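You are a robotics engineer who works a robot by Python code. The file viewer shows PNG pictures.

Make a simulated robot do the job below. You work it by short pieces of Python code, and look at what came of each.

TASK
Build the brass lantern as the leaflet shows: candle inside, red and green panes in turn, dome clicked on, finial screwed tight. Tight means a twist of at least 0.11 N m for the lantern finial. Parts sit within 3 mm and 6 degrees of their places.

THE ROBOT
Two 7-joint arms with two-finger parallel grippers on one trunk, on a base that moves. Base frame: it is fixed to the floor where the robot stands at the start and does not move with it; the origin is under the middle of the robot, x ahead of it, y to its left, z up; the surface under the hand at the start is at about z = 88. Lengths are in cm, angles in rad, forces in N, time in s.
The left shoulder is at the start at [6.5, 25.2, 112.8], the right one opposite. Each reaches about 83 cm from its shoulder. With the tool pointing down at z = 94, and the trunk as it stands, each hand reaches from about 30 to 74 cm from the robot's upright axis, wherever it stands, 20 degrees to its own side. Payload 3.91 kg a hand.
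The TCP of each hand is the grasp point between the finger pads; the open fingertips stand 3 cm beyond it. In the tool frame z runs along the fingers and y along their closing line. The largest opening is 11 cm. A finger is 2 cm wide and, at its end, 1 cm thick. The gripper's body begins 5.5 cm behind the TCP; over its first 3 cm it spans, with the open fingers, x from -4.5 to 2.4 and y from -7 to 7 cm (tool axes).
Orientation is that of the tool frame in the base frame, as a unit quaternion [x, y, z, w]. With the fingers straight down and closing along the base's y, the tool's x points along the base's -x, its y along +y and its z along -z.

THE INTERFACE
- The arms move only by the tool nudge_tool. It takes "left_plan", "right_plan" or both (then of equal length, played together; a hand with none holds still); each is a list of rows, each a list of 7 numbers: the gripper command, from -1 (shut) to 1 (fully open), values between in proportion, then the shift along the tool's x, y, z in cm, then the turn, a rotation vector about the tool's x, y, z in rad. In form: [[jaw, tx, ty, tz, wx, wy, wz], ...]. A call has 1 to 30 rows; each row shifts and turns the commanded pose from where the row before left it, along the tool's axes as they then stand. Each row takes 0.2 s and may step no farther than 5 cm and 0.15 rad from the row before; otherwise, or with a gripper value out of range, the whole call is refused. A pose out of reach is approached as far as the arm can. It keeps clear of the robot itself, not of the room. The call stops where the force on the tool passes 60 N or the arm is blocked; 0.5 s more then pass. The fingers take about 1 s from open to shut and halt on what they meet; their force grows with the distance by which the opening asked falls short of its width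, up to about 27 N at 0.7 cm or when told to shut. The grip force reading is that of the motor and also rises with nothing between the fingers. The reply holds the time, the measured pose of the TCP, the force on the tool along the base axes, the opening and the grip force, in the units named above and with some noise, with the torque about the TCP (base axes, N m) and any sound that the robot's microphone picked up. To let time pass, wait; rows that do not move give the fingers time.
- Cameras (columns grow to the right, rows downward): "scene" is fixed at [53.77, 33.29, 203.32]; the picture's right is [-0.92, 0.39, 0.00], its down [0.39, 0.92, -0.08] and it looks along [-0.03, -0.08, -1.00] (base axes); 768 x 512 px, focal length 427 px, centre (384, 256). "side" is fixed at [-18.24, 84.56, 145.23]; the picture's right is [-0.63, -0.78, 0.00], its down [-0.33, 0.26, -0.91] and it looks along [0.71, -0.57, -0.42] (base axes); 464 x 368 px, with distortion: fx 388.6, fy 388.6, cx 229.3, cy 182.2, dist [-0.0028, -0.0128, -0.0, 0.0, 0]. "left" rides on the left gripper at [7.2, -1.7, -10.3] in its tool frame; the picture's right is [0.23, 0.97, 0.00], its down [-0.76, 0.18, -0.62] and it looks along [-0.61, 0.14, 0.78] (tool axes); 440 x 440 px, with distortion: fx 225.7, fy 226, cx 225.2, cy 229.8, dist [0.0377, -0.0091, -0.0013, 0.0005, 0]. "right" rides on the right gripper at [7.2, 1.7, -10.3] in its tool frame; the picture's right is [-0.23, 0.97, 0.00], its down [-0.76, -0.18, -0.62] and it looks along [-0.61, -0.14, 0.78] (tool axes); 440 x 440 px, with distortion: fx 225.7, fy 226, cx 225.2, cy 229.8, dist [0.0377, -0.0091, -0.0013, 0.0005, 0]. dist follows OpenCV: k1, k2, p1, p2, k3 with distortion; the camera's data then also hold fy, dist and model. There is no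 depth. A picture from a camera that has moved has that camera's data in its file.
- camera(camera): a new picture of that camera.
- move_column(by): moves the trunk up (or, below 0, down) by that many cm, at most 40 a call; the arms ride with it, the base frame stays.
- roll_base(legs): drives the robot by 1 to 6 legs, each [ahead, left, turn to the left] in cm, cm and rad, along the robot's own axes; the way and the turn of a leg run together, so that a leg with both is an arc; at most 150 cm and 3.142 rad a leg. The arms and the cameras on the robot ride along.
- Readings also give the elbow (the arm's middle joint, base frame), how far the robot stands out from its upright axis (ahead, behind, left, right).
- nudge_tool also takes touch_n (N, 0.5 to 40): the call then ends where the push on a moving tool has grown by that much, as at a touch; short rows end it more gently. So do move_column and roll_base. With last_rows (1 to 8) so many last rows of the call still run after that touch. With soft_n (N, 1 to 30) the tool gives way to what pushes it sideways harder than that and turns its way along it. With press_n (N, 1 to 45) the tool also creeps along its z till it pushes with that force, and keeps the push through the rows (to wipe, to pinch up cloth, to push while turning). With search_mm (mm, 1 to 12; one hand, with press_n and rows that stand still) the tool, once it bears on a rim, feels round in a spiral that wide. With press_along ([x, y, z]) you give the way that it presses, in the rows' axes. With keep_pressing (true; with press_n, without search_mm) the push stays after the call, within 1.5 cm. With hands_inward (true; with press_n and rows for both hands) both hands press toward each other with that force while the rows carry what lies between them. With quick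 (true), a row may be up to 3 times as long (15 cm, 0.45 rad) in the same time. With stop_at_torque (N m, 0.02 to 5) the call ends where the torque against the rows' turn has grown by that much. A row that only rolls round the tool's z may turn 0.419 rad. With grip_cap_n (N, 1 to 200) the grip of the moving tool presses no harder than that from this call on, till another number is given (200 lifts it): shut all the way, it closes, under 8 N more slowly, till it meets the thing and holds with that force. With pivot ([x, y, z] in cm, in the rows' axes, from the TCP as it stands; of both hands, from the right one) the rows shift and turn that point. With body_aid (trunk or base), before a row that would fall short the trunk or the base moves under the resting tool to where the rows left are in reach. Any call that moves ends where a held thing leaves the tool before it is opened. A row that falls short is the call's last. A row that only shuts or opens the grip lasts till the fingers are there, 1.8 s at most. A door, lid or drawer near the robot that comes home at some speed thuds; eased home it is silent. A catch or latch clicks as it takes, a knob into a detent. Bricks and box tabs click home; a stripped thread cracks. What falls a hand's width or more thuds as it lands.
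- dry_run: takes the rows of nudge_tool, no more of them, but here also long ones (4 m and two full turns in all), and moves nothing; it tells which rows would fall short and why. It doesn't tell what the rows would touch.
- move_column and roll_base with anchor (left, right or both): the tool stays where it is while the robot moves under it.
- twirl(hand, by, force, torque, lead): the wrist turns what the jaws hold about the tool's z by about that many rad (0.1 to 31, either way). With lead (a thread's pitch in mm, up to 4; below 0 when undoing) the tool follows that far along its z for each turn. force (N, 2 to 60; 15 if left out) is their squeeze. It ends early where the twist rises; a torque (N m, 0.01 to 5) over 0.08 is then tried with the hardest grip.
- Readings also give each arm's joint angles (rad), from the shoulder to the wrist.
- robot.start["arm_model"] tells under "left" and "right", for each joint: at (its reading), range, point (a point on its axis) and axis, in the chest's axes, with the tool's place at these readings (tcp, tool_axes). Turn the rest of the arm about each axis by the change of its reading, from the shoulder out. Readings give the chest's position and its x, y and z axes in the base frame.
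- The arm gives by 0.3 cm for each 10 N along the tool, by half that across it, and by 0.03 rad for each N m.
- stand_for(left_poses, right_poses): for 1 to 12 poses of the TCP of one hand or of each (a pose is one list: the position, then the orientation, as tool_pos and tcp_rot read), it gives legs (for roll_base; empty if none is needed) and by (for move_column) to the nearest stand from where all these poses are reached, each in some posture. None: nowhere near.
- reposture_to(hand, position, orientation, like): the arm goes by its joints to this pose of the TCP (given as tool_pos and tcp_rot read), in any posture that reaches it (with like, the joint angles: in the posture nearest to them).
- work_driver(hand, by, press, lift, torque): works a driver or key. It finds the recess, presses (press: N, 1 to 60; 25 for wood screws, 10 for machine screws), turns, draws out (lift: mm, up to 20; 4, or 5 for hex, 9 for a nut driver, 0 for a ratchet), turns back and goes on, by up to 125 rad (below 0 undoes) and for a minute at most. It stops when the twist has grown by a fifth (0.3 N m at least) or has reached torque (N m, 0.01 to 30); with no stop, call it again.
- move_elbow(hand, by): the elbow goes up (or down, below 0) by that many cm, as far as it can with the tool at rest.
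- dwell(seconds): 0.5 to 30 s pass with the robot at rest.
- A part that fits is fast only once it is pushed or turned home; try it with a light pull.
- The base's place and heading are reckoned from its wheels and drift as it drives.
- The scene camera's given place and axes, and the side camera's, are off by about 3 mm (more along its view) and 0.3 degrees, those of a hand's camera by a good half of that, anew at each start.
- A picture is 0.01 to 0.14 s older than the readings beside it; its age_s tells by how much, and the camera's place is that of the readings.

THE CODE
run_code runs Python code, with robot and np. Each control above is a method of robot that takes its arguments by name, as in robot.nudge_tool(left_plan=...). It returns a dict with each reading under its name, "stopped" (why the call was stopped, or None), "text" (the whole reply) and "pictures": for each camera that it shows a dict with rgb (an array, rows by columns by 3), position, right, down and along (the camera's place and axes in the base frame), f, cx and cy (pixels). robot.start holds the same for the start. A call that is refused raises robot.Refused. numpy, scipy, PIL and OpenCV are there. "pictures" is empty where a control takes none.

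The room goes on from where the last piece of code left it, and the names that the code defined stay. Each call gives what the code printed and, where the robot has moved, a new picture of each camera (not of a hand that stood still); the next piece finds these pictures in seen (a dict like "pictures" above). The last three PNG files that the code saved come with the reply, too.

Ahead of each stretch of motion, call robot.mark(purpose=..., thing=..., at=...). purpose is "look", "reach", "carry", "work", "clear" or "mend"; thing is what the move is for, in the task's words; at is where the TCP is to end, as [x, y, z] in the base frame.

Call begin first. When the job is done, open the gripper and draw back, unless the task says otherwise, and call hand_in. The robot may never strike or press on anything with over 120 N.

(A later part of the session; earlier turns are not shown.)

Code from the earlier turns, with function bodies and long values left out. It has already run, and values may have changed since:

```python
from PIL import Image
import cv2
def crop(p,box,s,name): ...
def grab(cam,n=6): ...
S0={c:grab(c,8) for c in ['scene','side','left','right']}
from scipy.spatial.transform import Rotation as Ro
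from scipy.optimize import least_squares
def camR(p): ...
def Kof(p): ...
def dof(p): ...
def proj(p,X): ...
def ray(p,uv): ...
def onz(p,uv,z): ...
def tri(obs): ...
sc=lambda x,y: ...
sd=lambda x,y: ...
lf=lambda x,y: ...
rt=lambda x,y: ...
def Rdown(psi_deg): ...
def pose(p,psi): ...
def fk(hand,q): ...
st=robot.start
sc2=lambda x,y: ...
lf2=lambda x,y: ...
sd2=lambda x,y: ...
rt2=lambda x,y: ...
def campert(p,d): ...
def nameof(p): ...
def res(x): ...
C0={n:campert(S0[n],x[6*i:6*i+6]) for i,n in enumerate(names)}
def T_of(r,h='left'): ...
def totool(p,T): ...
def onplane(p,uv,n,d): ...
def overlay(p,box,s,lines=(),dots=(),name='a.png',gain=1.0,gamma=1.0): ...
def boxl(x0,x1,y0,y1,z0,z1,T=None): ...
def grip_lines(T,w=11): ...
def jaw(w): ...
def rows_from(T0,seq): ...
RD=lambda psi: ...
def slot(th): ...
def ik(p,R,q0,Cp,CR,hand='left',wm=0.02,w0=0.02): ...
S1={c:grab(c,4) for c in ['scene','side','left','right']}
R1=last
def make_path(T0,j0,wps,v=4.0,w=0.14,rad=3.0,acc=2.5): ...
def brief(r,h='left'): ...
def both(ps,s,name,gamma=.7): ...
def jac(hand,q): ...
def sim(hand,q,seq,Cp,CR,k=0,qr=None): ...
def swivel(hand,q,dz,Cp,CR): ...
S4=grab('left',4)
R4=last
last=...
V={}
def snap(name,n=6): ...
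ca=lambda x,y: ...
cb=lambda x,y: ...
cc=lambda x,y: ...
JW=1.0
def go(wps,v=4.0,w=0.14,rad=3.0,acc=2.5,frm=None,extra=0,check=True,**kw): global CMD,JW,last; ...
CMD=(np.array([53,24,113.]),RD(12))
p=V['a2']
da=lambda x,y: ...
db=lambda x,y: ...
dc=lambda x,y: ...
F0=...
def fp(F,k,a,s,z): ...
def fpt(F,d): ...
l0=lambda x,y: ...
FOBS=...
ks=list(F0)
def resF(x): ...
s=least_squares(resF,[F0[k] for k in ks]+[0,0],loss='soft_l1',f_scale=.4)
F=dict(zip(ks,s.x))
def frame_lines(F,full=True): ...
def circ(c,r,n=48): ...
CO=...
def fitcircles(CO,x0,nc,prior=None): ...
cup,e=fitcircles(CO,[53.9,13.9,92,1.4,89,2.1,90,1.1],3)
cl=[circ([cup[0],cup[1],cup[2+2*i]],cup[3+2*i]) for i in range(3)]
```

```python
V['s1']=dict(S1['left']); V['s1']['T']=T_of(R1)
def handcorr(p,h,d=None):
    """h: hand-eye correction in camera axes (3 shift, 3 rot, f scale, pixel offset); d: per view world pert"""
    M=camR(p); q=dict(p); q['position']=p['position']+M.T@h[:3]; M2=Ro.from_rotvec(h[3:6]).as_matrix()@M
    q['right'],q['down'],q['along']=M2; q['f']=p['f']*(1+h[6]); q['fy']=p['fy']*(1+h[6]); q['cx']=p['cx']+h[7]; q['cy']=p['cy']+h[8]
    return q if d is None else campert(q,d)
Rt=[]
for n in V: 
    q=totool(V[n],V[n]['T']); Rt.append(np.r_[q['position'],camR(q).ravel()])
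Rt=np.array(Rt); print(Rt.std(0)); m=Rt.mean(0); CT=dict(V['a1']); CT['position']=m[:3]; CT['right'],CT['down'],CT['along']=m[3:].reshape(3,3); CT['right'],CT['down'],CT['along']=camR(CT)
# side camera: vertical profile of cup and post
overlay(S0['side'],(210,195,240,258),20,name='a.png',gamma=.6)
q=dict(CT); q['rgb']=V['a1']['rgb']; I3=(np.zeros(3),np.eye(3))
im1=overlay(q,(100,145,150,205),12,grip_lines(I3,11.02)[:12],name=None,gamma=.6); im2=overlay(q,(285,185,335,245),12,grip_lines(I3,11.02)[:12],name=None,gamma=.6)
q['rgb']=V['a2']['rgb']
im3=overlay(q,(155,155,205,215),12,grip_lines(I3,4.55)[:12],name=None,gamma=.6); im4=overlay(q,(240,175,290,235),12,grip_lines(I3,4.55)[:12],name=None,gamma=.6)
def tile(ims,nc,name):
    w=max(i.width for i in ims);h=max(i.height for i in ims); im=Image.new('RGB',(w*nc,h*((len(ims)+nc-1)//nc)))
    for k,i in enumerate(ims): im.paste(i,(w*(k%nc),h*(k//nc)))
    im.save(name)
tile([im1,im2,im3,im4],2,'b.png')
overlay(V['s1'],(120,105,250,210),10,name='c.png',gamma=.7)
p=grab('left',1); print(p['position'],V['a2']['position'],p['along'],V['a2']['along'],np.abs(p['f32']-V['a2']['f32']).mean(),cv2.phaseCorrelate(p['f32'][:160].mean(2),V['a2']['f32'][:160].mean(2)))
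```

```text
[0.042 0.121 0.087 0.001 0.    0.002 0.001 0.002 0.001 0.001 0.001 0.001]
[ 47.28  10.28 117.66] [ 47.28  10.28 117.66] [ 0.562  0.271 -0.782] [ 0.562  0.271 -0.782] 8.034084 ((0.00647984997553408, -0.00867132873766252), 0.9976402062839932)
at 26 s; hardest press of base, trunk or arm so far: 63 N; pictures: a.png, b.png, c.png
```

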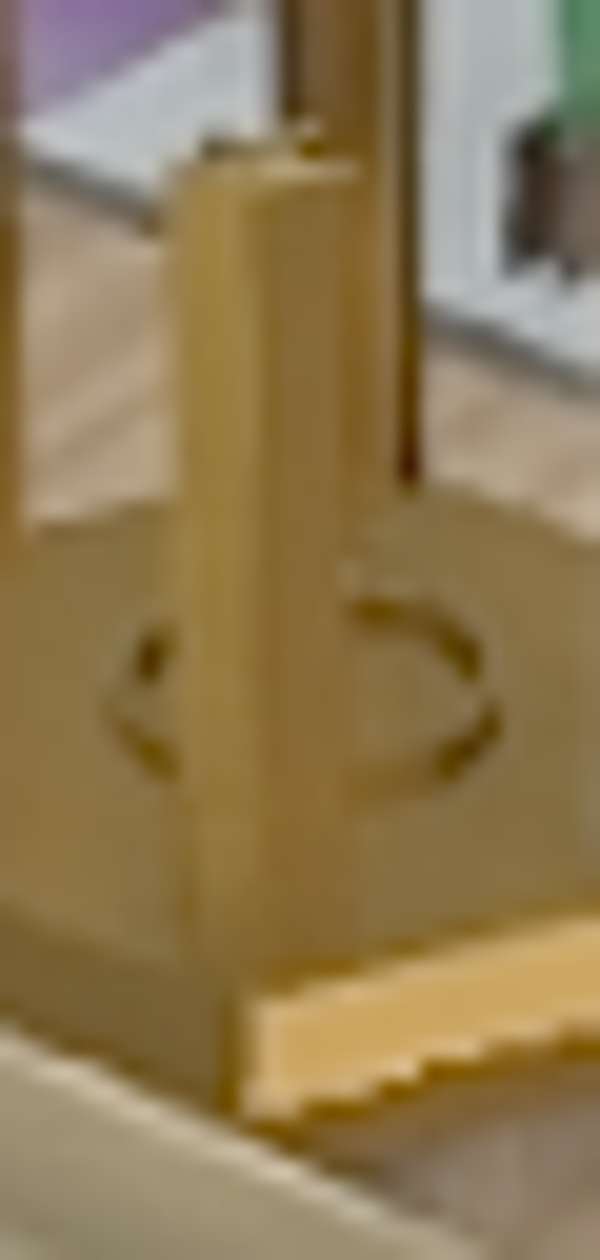

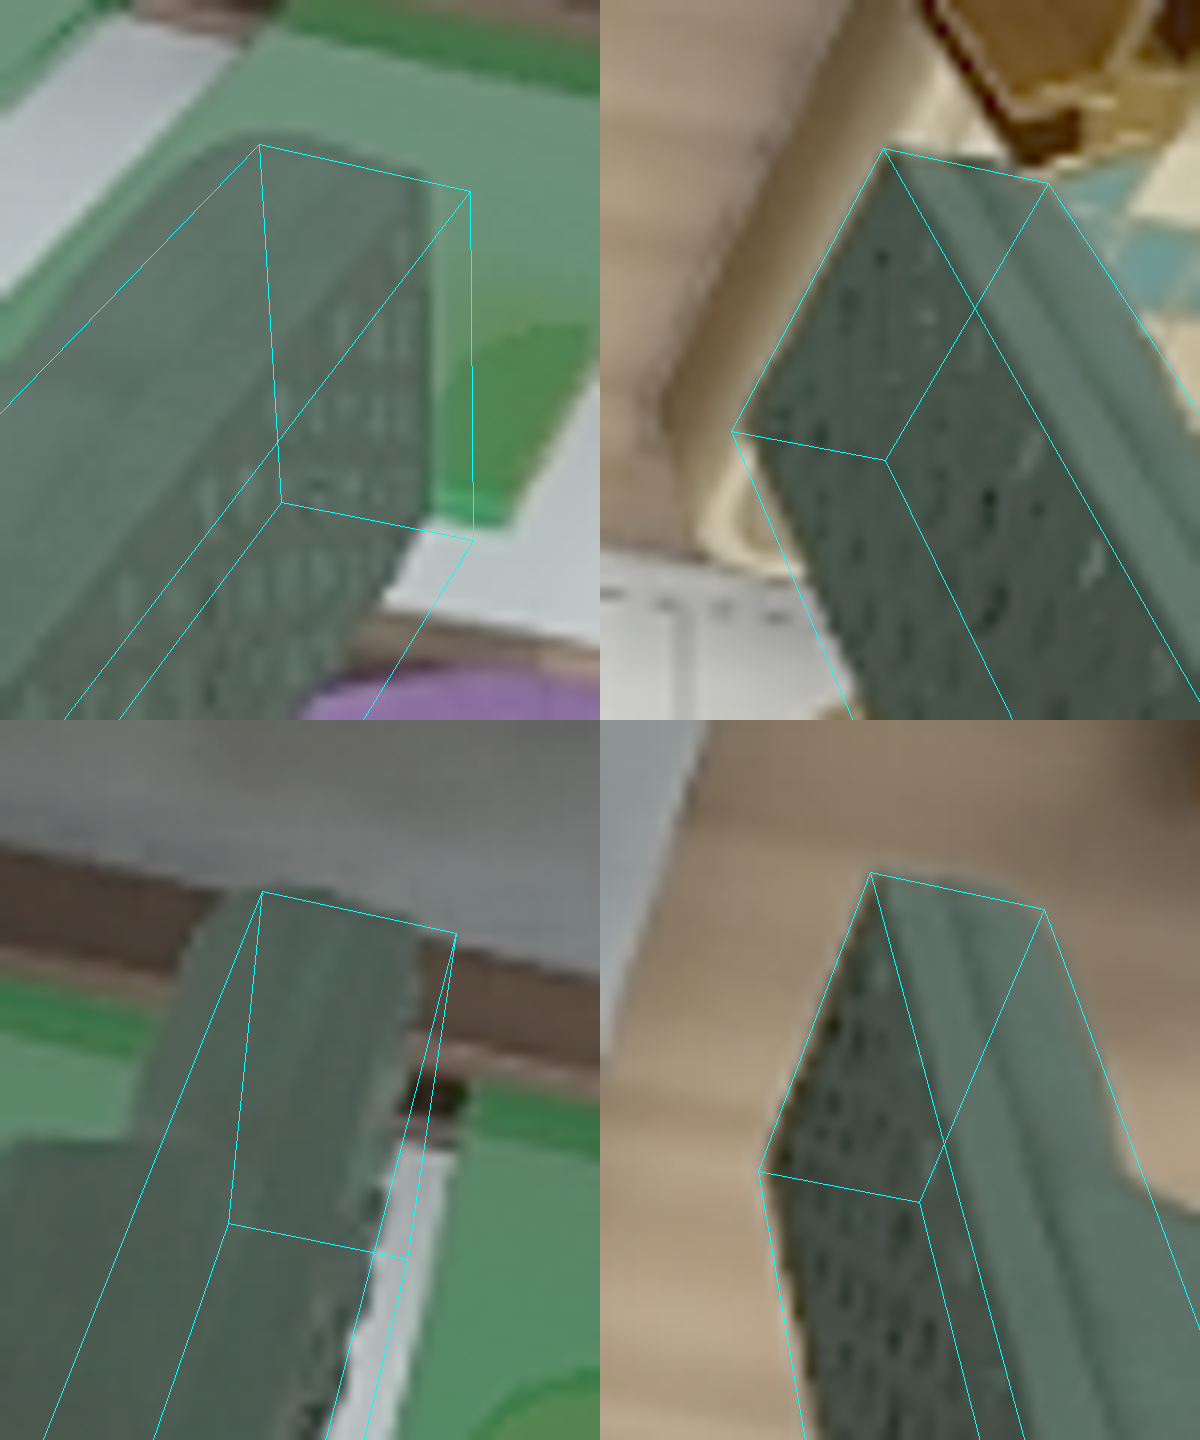

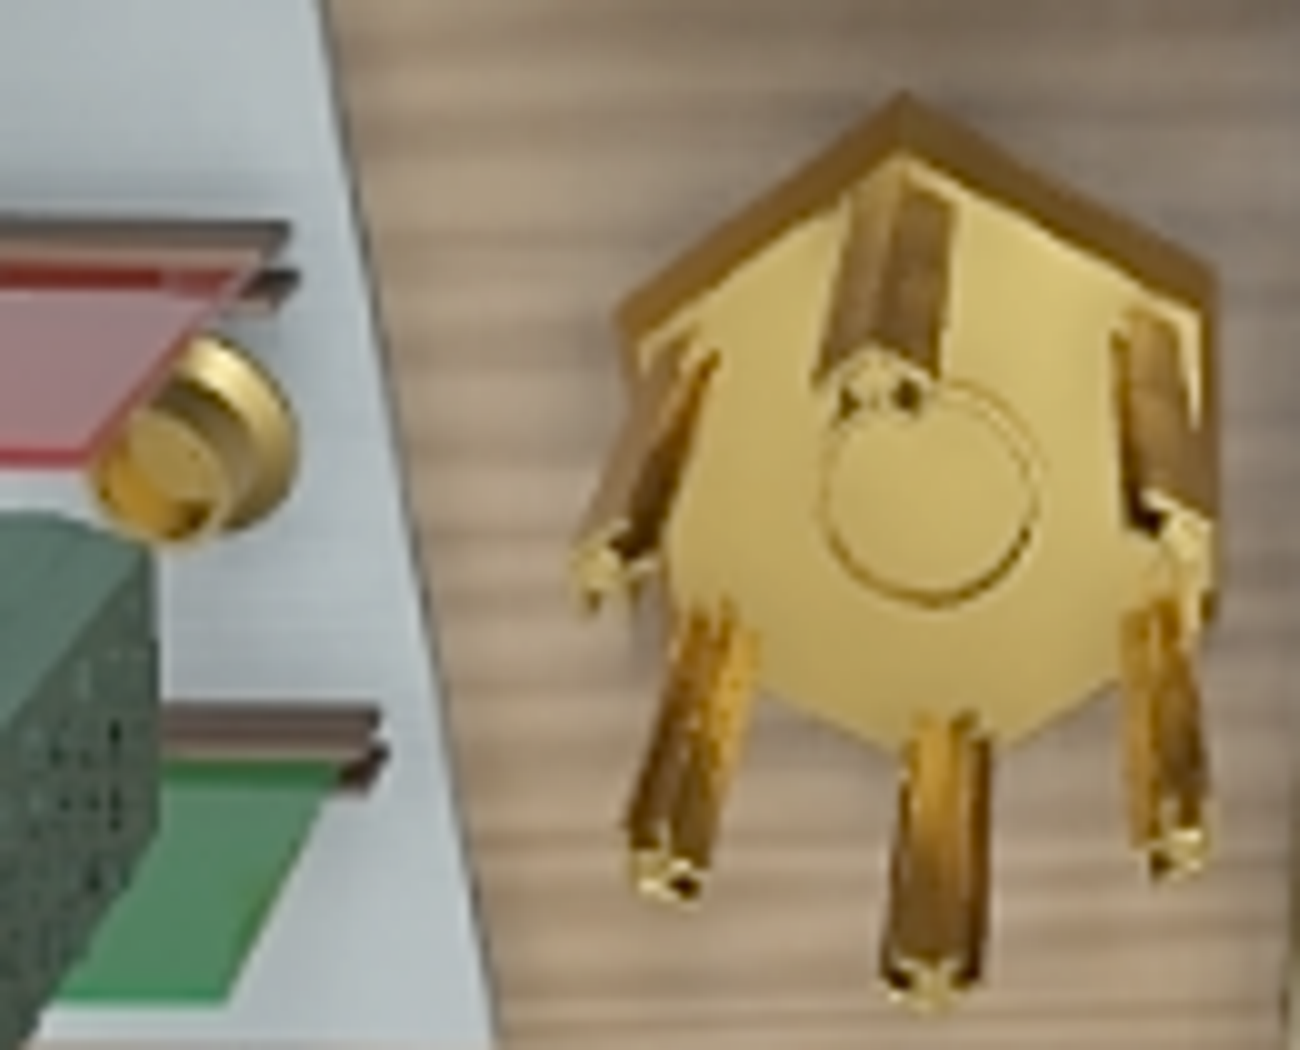

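```python
print(list(V)); print(Rt[:,:3]); print(last['chest position'],last['robot x, y, heading'],R4['chest position'])
m=Rt[[list(V).index('a1'),list(V).index('s0')]].mean(0); CT['position']=m[:3]; CT['right'],CT['down'],CT['along']=m[3:].reshape(3,3); CT['right'],CT['down'],CT['along']=camR(CT)
def T_cam(p):
    R=camR(p).T@camR(CT); return p['position']-R@CT['position'],R
def eul(R): return Ro.from_matrix(R@RD(0).T).as_euler('zyx',degrees=True)
for n in V: t,R=T_cam(V[n]); print(n,t,eul(R),V[n]['T'][0],eul(V[n]['T'][1]))
l1=lambda x,y:np.array([120+x/10,105+y/10])
FOBS2=FOBS+[('s1',('c',3,'ab','zf'),l1(901,155)),('s1',('c',4,'ab','zf'),l1(637,350)),('s1',('c',2,'ab','zf'),l1(1200,317)),('s1',('c',3,'ao2','zt'),l1(873,343)),('s1',('c',2,'ao2','zt'),l1(1210,520)),('s1',('c',4,'ao2','zt'),l1(570,552)),('s1',('c',0,'ao2','zt'),l1(932,1015)),('s1',('c',3,'am','z0'),l1(905,88))]
s2=lambda x,y:np.array([192+x/14,175+y/14]); s3=lambda x,y:np.array([210+x/20,195+y/20]); c2=lambda x,y:np.array([355+x/14,238+y/14])
FOBS2+=[('side',('c',2,'ab','zf'),s3(245,1003)),('side',('c',2,'ao2','zt'),s3(252,190)),('side',('c',2,'am','zm'),s3(240,1125)),('side',('c',3,'ab','zf'),s2(782,893)),('side',('c',3,'am','zm'),s2(808,958)),('side',('c',1,'am','zm'),s2(102,915)),('side',('f',4,'mid',1,'g','zf'),s3(410,492)),('side',('c',5,'ao2','zt'),s2(495,86)),
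('scene',('c',4,'ao2','zt'),c2(447,108)),('scene',('c',3,'ao2','zt'),c2(803,245)),('scene',('c',2,'ao2','zt'),c2(872,645)),('scene',('c',5,'ao2','zt'),c2(135,352))]
s4c=lambda x,y:np.array([248+x/30,194+y/30])
CO2=CO+[('s1',0,l1(*u)) for u in[(170,552),(232,490),(108,520),(205,428),(215,535)]]+[('s1',1,l1(*u)) for u in[(298,435),(275,368),(280,500)]]+[('side',0,s4c(*u)) for u in[(430,172),(278,250),(582,262),(430,345)]]+[('side',3,s4c(*u)) for u in[(420,665),(300,630)]]+[('side',1,s4c(*u)) for u in[(208,510)]]
fa=lambda x,y:np.array([100+x/12,145+y/12]); fb=lambda x,y:np.array([285+(x-600)/12,185+y/12]); fc=lambda x,y:np.array([155+x/12,155+(y-720)/12]); fd=lambda x,y:np.array([240+(x-600)/12,175+(y-720)/12])
FING=[(1,-1,11.02,fa(428,175)),(-1,-1,11.02,fa(433,520)),(1,1,11.02,fb(886,147)),(-1,1,11.02,fb(742,428)),(1,-1,4.55,fc(422,922)),(1,1,4.55,fd(874,868)),(-1,1,4.55,fd(765,1168))]
hv=['a1','a2','s0','s1']
def resJ(x):
    F=dict(zip(ks,x[:15])); h=x[15:24]; c=x[24:33]; dv=x[33:57].reshape(4,6); od=x[57:59]; ds=x[59:71].reshape(2,6); fz,fy=x[71:73]
    cams={n:handcorr(V[n],h,dv[i]+(np.r_[od,0,0,0,0] if n[0]=='s' else 0)) for i,n in enumerate(hv)}
    cams['side']=campert(S0['side'],ds[0]); cams['scene']=campert(S0['scene'],ds[1])
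    r=list((h-[0,0,0,0,0,0,0,.25,.25])/[.12,.12,.17,.003,.003,.003,.002,.3,.3])+list((dv/[.03,.03,.03,.001,.001,.001]).ravel())+list(od/.2)+list((ds/[.3,.3,.3,.005,.005,.005]).ravel())+[(fz-3)/.05,fy/.2]
    for n,d,uv in FOBS2: r+=list((proj(cams[n],fpt(F,d))[0]-uv)/.35)
    zr=[(c[2],c[3]),(c[4],c[5]),(c[6],c[7]),(c[8],c[5])]
    for n,i,uv in CO2:
        z,rr=zr[i]; X=onz(cams[n],uv,z); d=X[:2]-c[:2]; Y=np.r_[c[:2]+d/np.linalg.norm(d)*rr,z]; r.append(np.linalg.norm(proj(cams[n],Y)[0]-uv)*np.sign(np.linalg.norm(d)-rr)/.35)
    ct=handcorr(CT,h)
    for sx,sy,w,uv in FING: r+=list((proj(ct,[sx,sy*(w/2+fy),fz])[0]-uv)/.4)
    return np.array(r)
x0=np.r_[[F[k] for k in ks],np.zeros(9),cup,88.5,np.zeros(38),3,0]
s=least_squares(resJ,x0,loss='soft_l1',f_scale=1.5,x_scale='jac'); x=s.x; sd_=np.sqrt(np.diag(np.linalg.inv(s.jac.T@s.jac)))
print({k:round(float(v),3) for k,v in zip(ks,x)}); print(sd_[:15]); print('h',x[15:24].round(4).tolist()); print('cup',x[24:33],sd_[24:33]); print(x[33:57].reshape(4,6),x[57:59],x[59:71],x[71:]); print(np.sqrt(np.mean(s.fun**2)))
F=dict(zip(ks,x[:15])); H=x[15:24]; cup=x[24:33]
```

```text
['a1', 'a2', 's0', 's4', 's1']
[[  7.281  -1.637 -10.271]
 [  7.322  -1.94  -10.155]
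 [  7.273  -1.626 -10.277]
 [  7.392  -1.692 -10.104]
 [  7.312  -1.619 -10.34 ]]
[11.27, -1.14, 123.49] [10.7, -1.41, 0.0] [11.35, -1.12, 123.41]
a1 [ 52.988  24.038 112.999] [12.142  0.132 -0.213] [ 53.    24.05 113.01] [12.06   0.102 -0.126]
a2 [ 54.04   13.461 107.396] [12.691 -0.105 -0.053] [ 54.01  13.74 107.5 ] [12.516 -0.012 -0.114]
s0 [ 39.595  30.24  122.011] [ 0.033 -0.048 -0.035] [ 39.58  30.23 122.  ] [ 0.115 -0.    -0.115]
s4 [ 49.913  16.421 135.949] [  0.412   0.015 -42.224] [ 50.01  16.58 136.02] [  0.296   0.132 -42.092]
s1 [ 39.784  30.249 130.815] [ 0.058  0.234 -0.056] [ 39.8   30.26 130.74] [-0.     0.344  0.115]
{'cx': 50.933, 'cy': 30.289, 'a0': 0.28, 'zt': 101.845, 'zf': 90.39, 'zm': 89.179, 'z0': 88.14, 'ao2': 5.702, 'ao1': 5.533, 'ai2': 4.956, 'ai1': 4.781, 'g': 2.032, 'wb': 2.605, 'ab': 6.062, 'am': 6.651}
[0.052 0.061 0.002 0.107 0.139 0.145 0.152 0.02  0.026 0.023 0.024 0.009 0.021 0.024 0.026]
h [-0.0436, 0.0094, 0.0513, -0.0008, -0.0041, 0.0006, -0.001, 0.1068, 0.2092]
cup [53.948 13.966 92.038  1.527 88.972  2.248 90.253  1.116 86.536] [0.059 0.044 0.163 0.013 0.186 0.016 0.242 0.038 0.273]
[[-0.003 -0.032 -0.031  0.    -0.    -0.   ]
 [ 0.004  0.028  0.011  0.     0.    -0.   ]
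 [-0.006 -0.006  0.01  -0.001  0.     0.   ]
 [ 0.005  0.006  0.005  0.    -0.     0.   ]] [-0.003 -0.028] [-0.17   0.229  0.202  0.002  0.003 -0.003  0.099  0.109 -0.226  0.004 -0.003  0.001] [2.997 0.112]
0.8812402636919345
at 26 s; hardest press of base, trunk or arm so far: 63 N; pictures: none, as the robot has not moved
```

```python
def snap(name,n=5):
    robot.camera(camera='left')
    import time
    for i in range(6):
        a=robot.camera(camera='left')['pictures']['left']; b=robot.camera(camera='left')['pictures']['left']
        if np.allclose(a['position'],b['position'],atol=.005): break
    p=grab('left',n); p['T']=T_cam(p); p['open']=last['left_opening']; V[name]=p
    print(name,'settled',p['T'][0],eul(p['T'][1]),'off cmd',p['T'][0]-CMD[0]); return handcorr(p,H)
go([([53.95,13.96,96.6],RD(12.4),jaw(4.6))],v=2.5)
p=snap('a3'); cl=[circ([cup[0],cup[1],cup[2+2*i]],cup[3+2*i]) for i in range(2)]
overlay(p,(130,100,330,280),6,cl,name='a.png',gamma=.7)
```

```text
6 rows; cmd [53.95 13.96 96.6 ] t 27.7 pos [53.93 14.06 96.85] yaw,tilt [12.516 -0.126 -0.101] F [-0.4, 0.4, 0.6] M [-0.01, -0.01, -0.02] open 4.55 gf 0.0 stopped None
    left_joint angles: [1.777, 0.653, -1.726, 1.89, 1.473, -1.403, 1.464] | left joints allow a turn about the tool's z of: [4.363, -1.571] | hardest press of base, trunk or arm so far: 63 N | stops so far: 2
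a3 settled [53.937 13.96  96.737] [12.654 -0.19  -0.2  ] off cmd [-0.013  0.     0.137]
at 28 s; hardest press of base, trunk or arm so far: 63 N; pictures: scene, left, side, a.png
```

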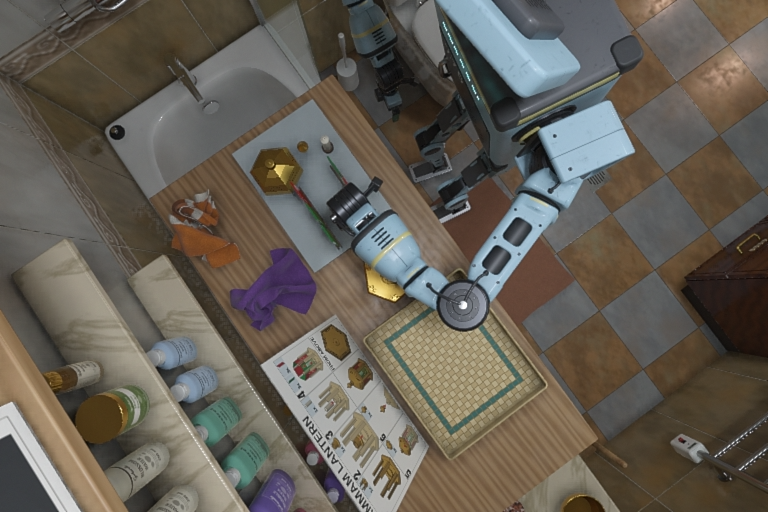

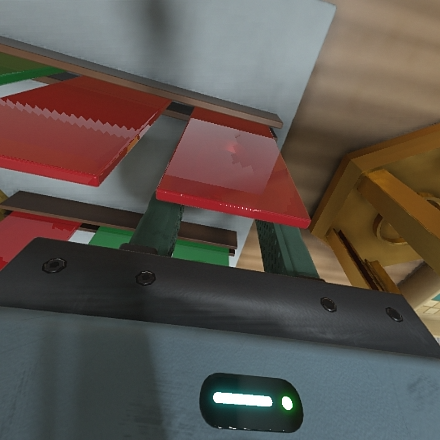

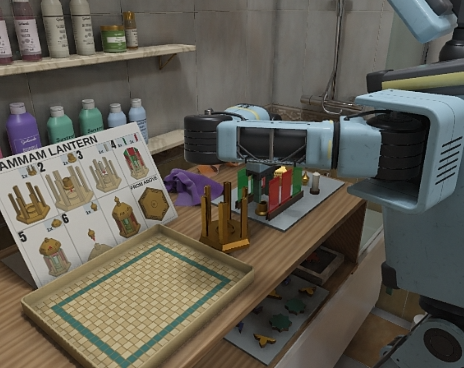

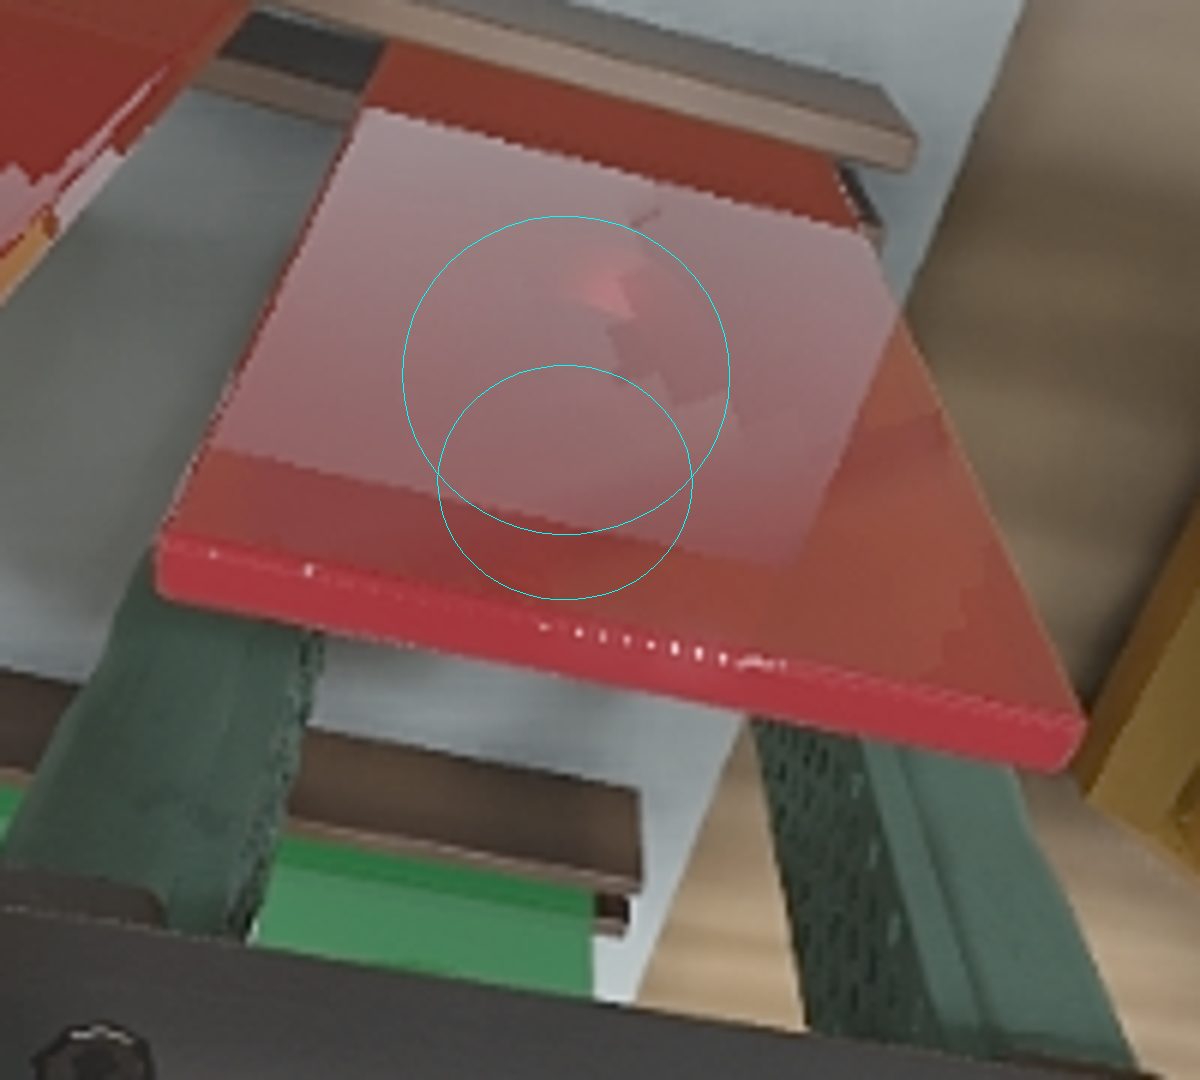

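```python
hc=lambda n:handcorr(V[n],H)
ea=lambda x,y:np.array([130+x/6,100+y/6])
aL,e1=tri([(hc('a1'),cc(843,375)),(hc('a2'),dc(1078,735)),(hc('a3'),ea(1076,745))]); aR,e2=tri([(hc('a1'),cc(86,158)),(hc('a2'),dc(95,478)),(hc('a3'),ea(158,565))])
print(aL,e1,aR,e2); t,R=V['a3']['T']; print('pane in tool',R.T@(aL-t),R.T@(aR-t))
def grip(w,n=1,**kw):
    global last,JW
    JW=jaw(w); last=robot.nudge_tool(left_plan=[[JW,0,0,0,0,0,0]]*n,**kw); brief(last)
if (R.T@(aL-t))[0]>3:
    go([([53.95,13.96,94.35],RD(12.4),jaw(4.6))],v=1.0,acc=1.5,touch_n=5)
    if not last['stopped']:
        grip(0,grip_cap_n=16)
        p=snap('a4'); sdp=grab('side',4); overlay(sdp,(235,150,300,225),14,name='a.png',gamma=.6)
```

```text
[ 50.097  15.343 100.862] [-1.318  0.5    0.341  1.297  0.398 -0.833] [ 51.19   10.421 100.899] [-2.168  0.319 -0.134  1.537  0.94  -0.82 ]
pane in tool [ 3.434  2.173 -4.142] [ 3.445 -2.869 -4.158]
3 rows; cmd [53.95 13.96 94.35] t 28.9 pos [53.92 14.03 94.34] yaw,tilt [12.516 -0.012 -0.114] F [0.9, 1.1, -0.1] M [-0.02, 0.04, 0.02] open 4.55 gf 0.0 stopped None
    left_joint angles: [1.733, 0.641, -1.744, 1.866, 1.429, -1.372, 1.463] | left joints allow a turn about the tool's z of: [4.363, -1.571] | hardest press of base, trunk or arm so far: 63 N | stops so far: 2
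t 29.9 pos [53.87 13.97 94.3 ] yaw,tilt [12.516 -0.126 -0.101] F [0.7, 0.1, 0.0] M [0.02, -0.02, -0.04] open 2.85 gf 15.2 stopped None
    left_mean force: [0.37, 0.48, 0.14] | left_joint angles: [1.733, 0.641, -1.742, 1.868, 1.429, -1.374, 1.464] | left joints allow a turn about the tool's z of: [4.363, -1.571] | hardest press of base, trunk or arm so far: 63 N | stops so far: 2
a4 settled [53.926 13.871 94.353] [12.538 -0.146 -0.178] off cmd [-0.024 -0.089  0.003]
at 30 s; hardest press of base, trunk or arm so far: 63 N; pictures: scene, left, side, a.png
```

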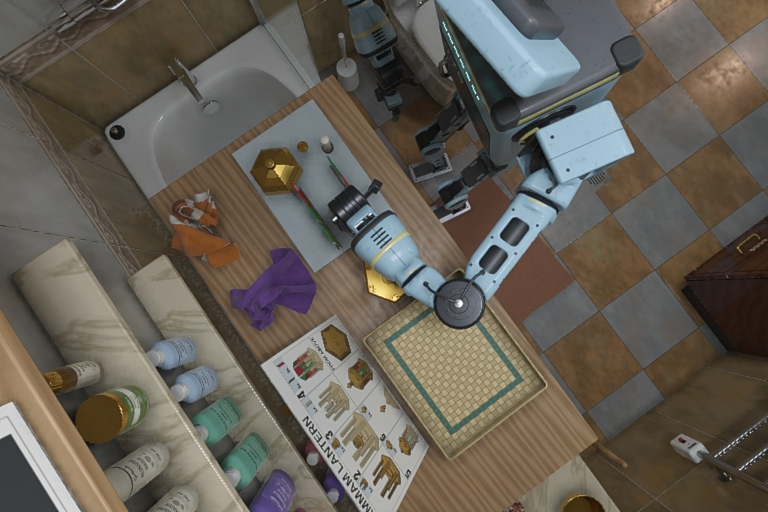

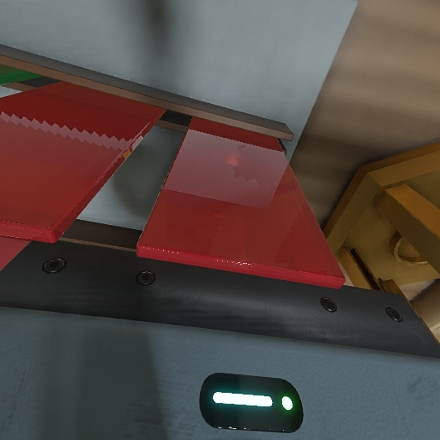

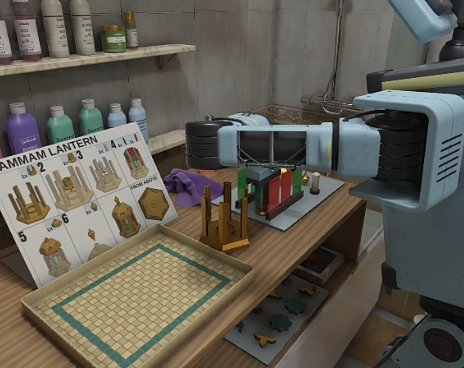

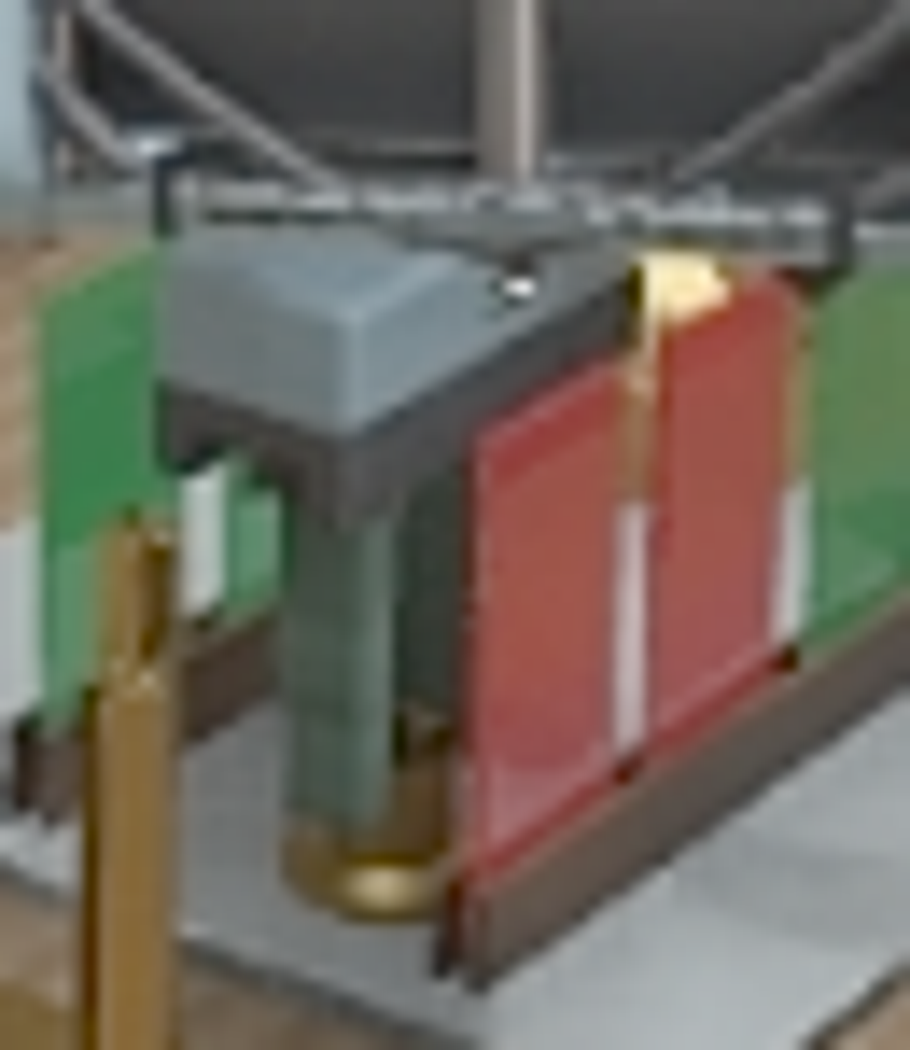

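```python
robot.mark(purpose="carry",thing="candle cup",at=[50.93,30.29,96.4])
go([([53.95,13.96,110.5],RD(12.4),-1,4),([50.93,30.29,110.5],RD(-27),-1,2.5),([50.93,30.29,105.5],RD(-27),-1)],v=3.2,acc=3,extra=1)
p=snap('b1'); overlay(p,(90,40,370,280),5,frame_lines(F),name='a.png',gamma=.7)
```

```text
15 rows; cmd [ 50.93  30.29 105.5 ] t 31.1 pos [ 54.01  14.03 104.11] yaw,tilt [12.516  0.101 -0.126] F [-0.1, 0.9, -0.6] M [0.01, -0.01, 0.02] open 1.66 gf 0.0 stopped stopped in row 5 (left hand): the held thing left the tool; the commanded pose is now the measured one
    left_joint angles: [1.887, 0.66, -1.646, 1.906, 1.606, -1.52, 1.461] | left joints allow a turn about the tool's z of: [4.363, -1.571] | hardest press of base, trunk or arm so far: 63 N | stops so far: 2 | stopped in row 5 (left hand): the held thing left the tool; the commanded pose is now the measured one
b1 settled [ 53.904  13.982 104.02 ] [12.724  0.027 -0.239] off cmd [-0.106 -0.048 -0.09 ]
at 32 s; hardest press of base, trunk or arm so far: 63 N; pictures: scene, left, side, a.png
```

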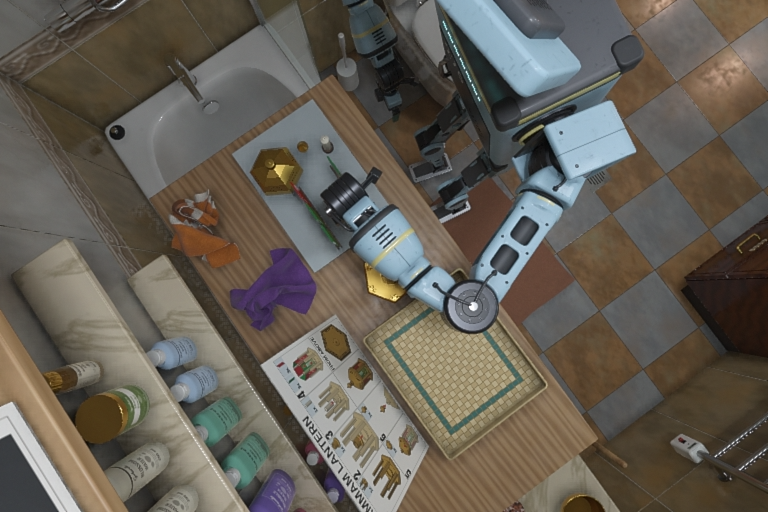

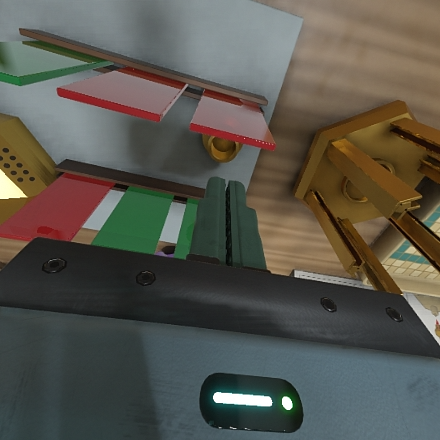

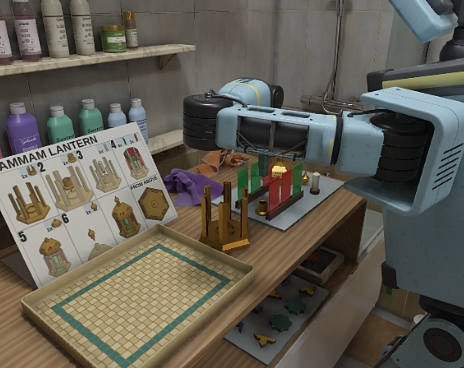

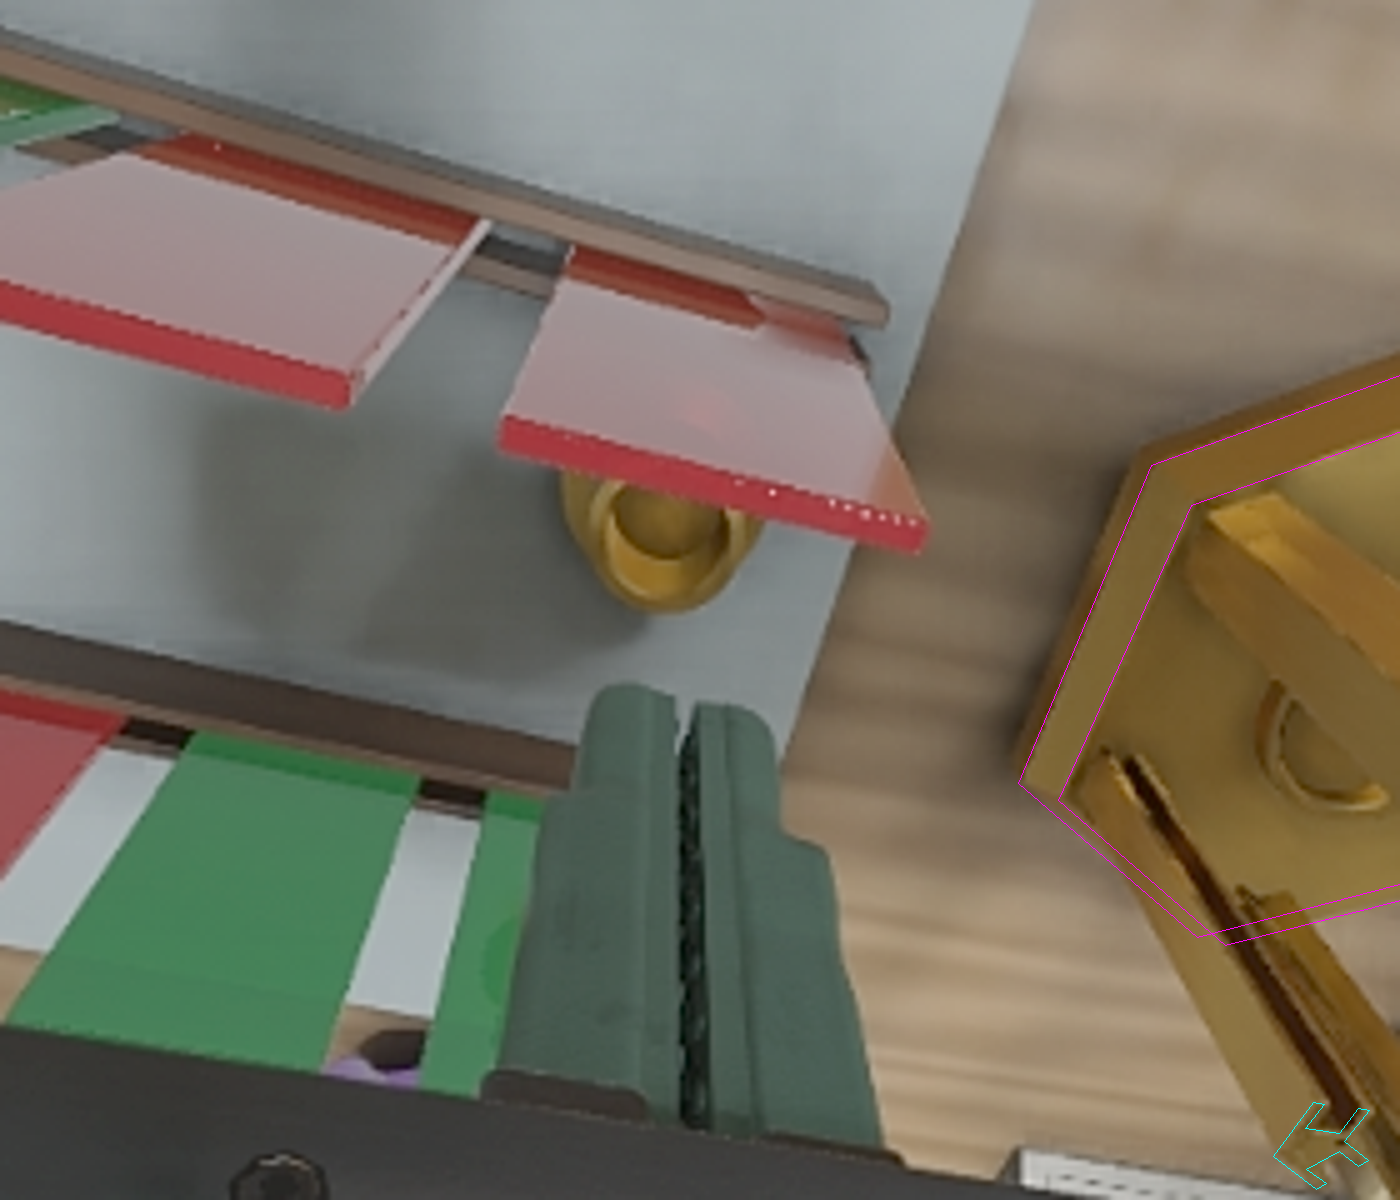

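```python
side_grip=sdp
SIDE=campert(S0['side'],x[59:65]); SCENE=campert(S0['scene'],x[65:71])
def sidep(n=6):
    q=dict(SIDE); g=grab('side',n); q['rgb']=g['rgb']; q['f32']=g['f32']; return q
cl=[circ([cup[0],cup[1],cup[2+2*i]],cup[3+2*i]) for i in range(3)]
im1=overlay(p,(195,120,255,175),12,cl,name=None,gamma=.6)
im2=overlay(hc('a2'),(198,108,258,163),12,cl,name=None,gamma=.6)
im3=overlay(hc('s4'),(338,142,378,178),18,cl,name=None,gamma=.6)
im4=overlay(hc('s1'),(120,132,160,168),18,cl,name=None,gamma=.6)
tile([im1,im2,im3,im4],2,'a.png')
q=dict(SIDE); q['rgb']=side_grip['rgb']; q2=sidep(10)
tile([overlay(q,(248,180,278,222),22,grip_lines(V['a4']['T'],3.05)[:12]+[(c,(255,0,255)) for c in cl[:2]],name=None,gamma=.55),overlay(q2,(248,180,278,222),22,[(c,(255,0,255)) for c in cl[:2]],name=None,gamma=.55)],2,'b.png')
tile([overlay(q,(248,180,278,222),16,name=None,gamma=.55),overlay(q2,(248,180,278,222),16,name=None,gamma=.55),overlay(q2,(55,148,85,196),16,name=None,gamma=.8)],3,'c.png')
```

```text
at 32 s; hardest press of base, trunk or arm so far: 63 N; pictures: a.png, b.png, c.png
```

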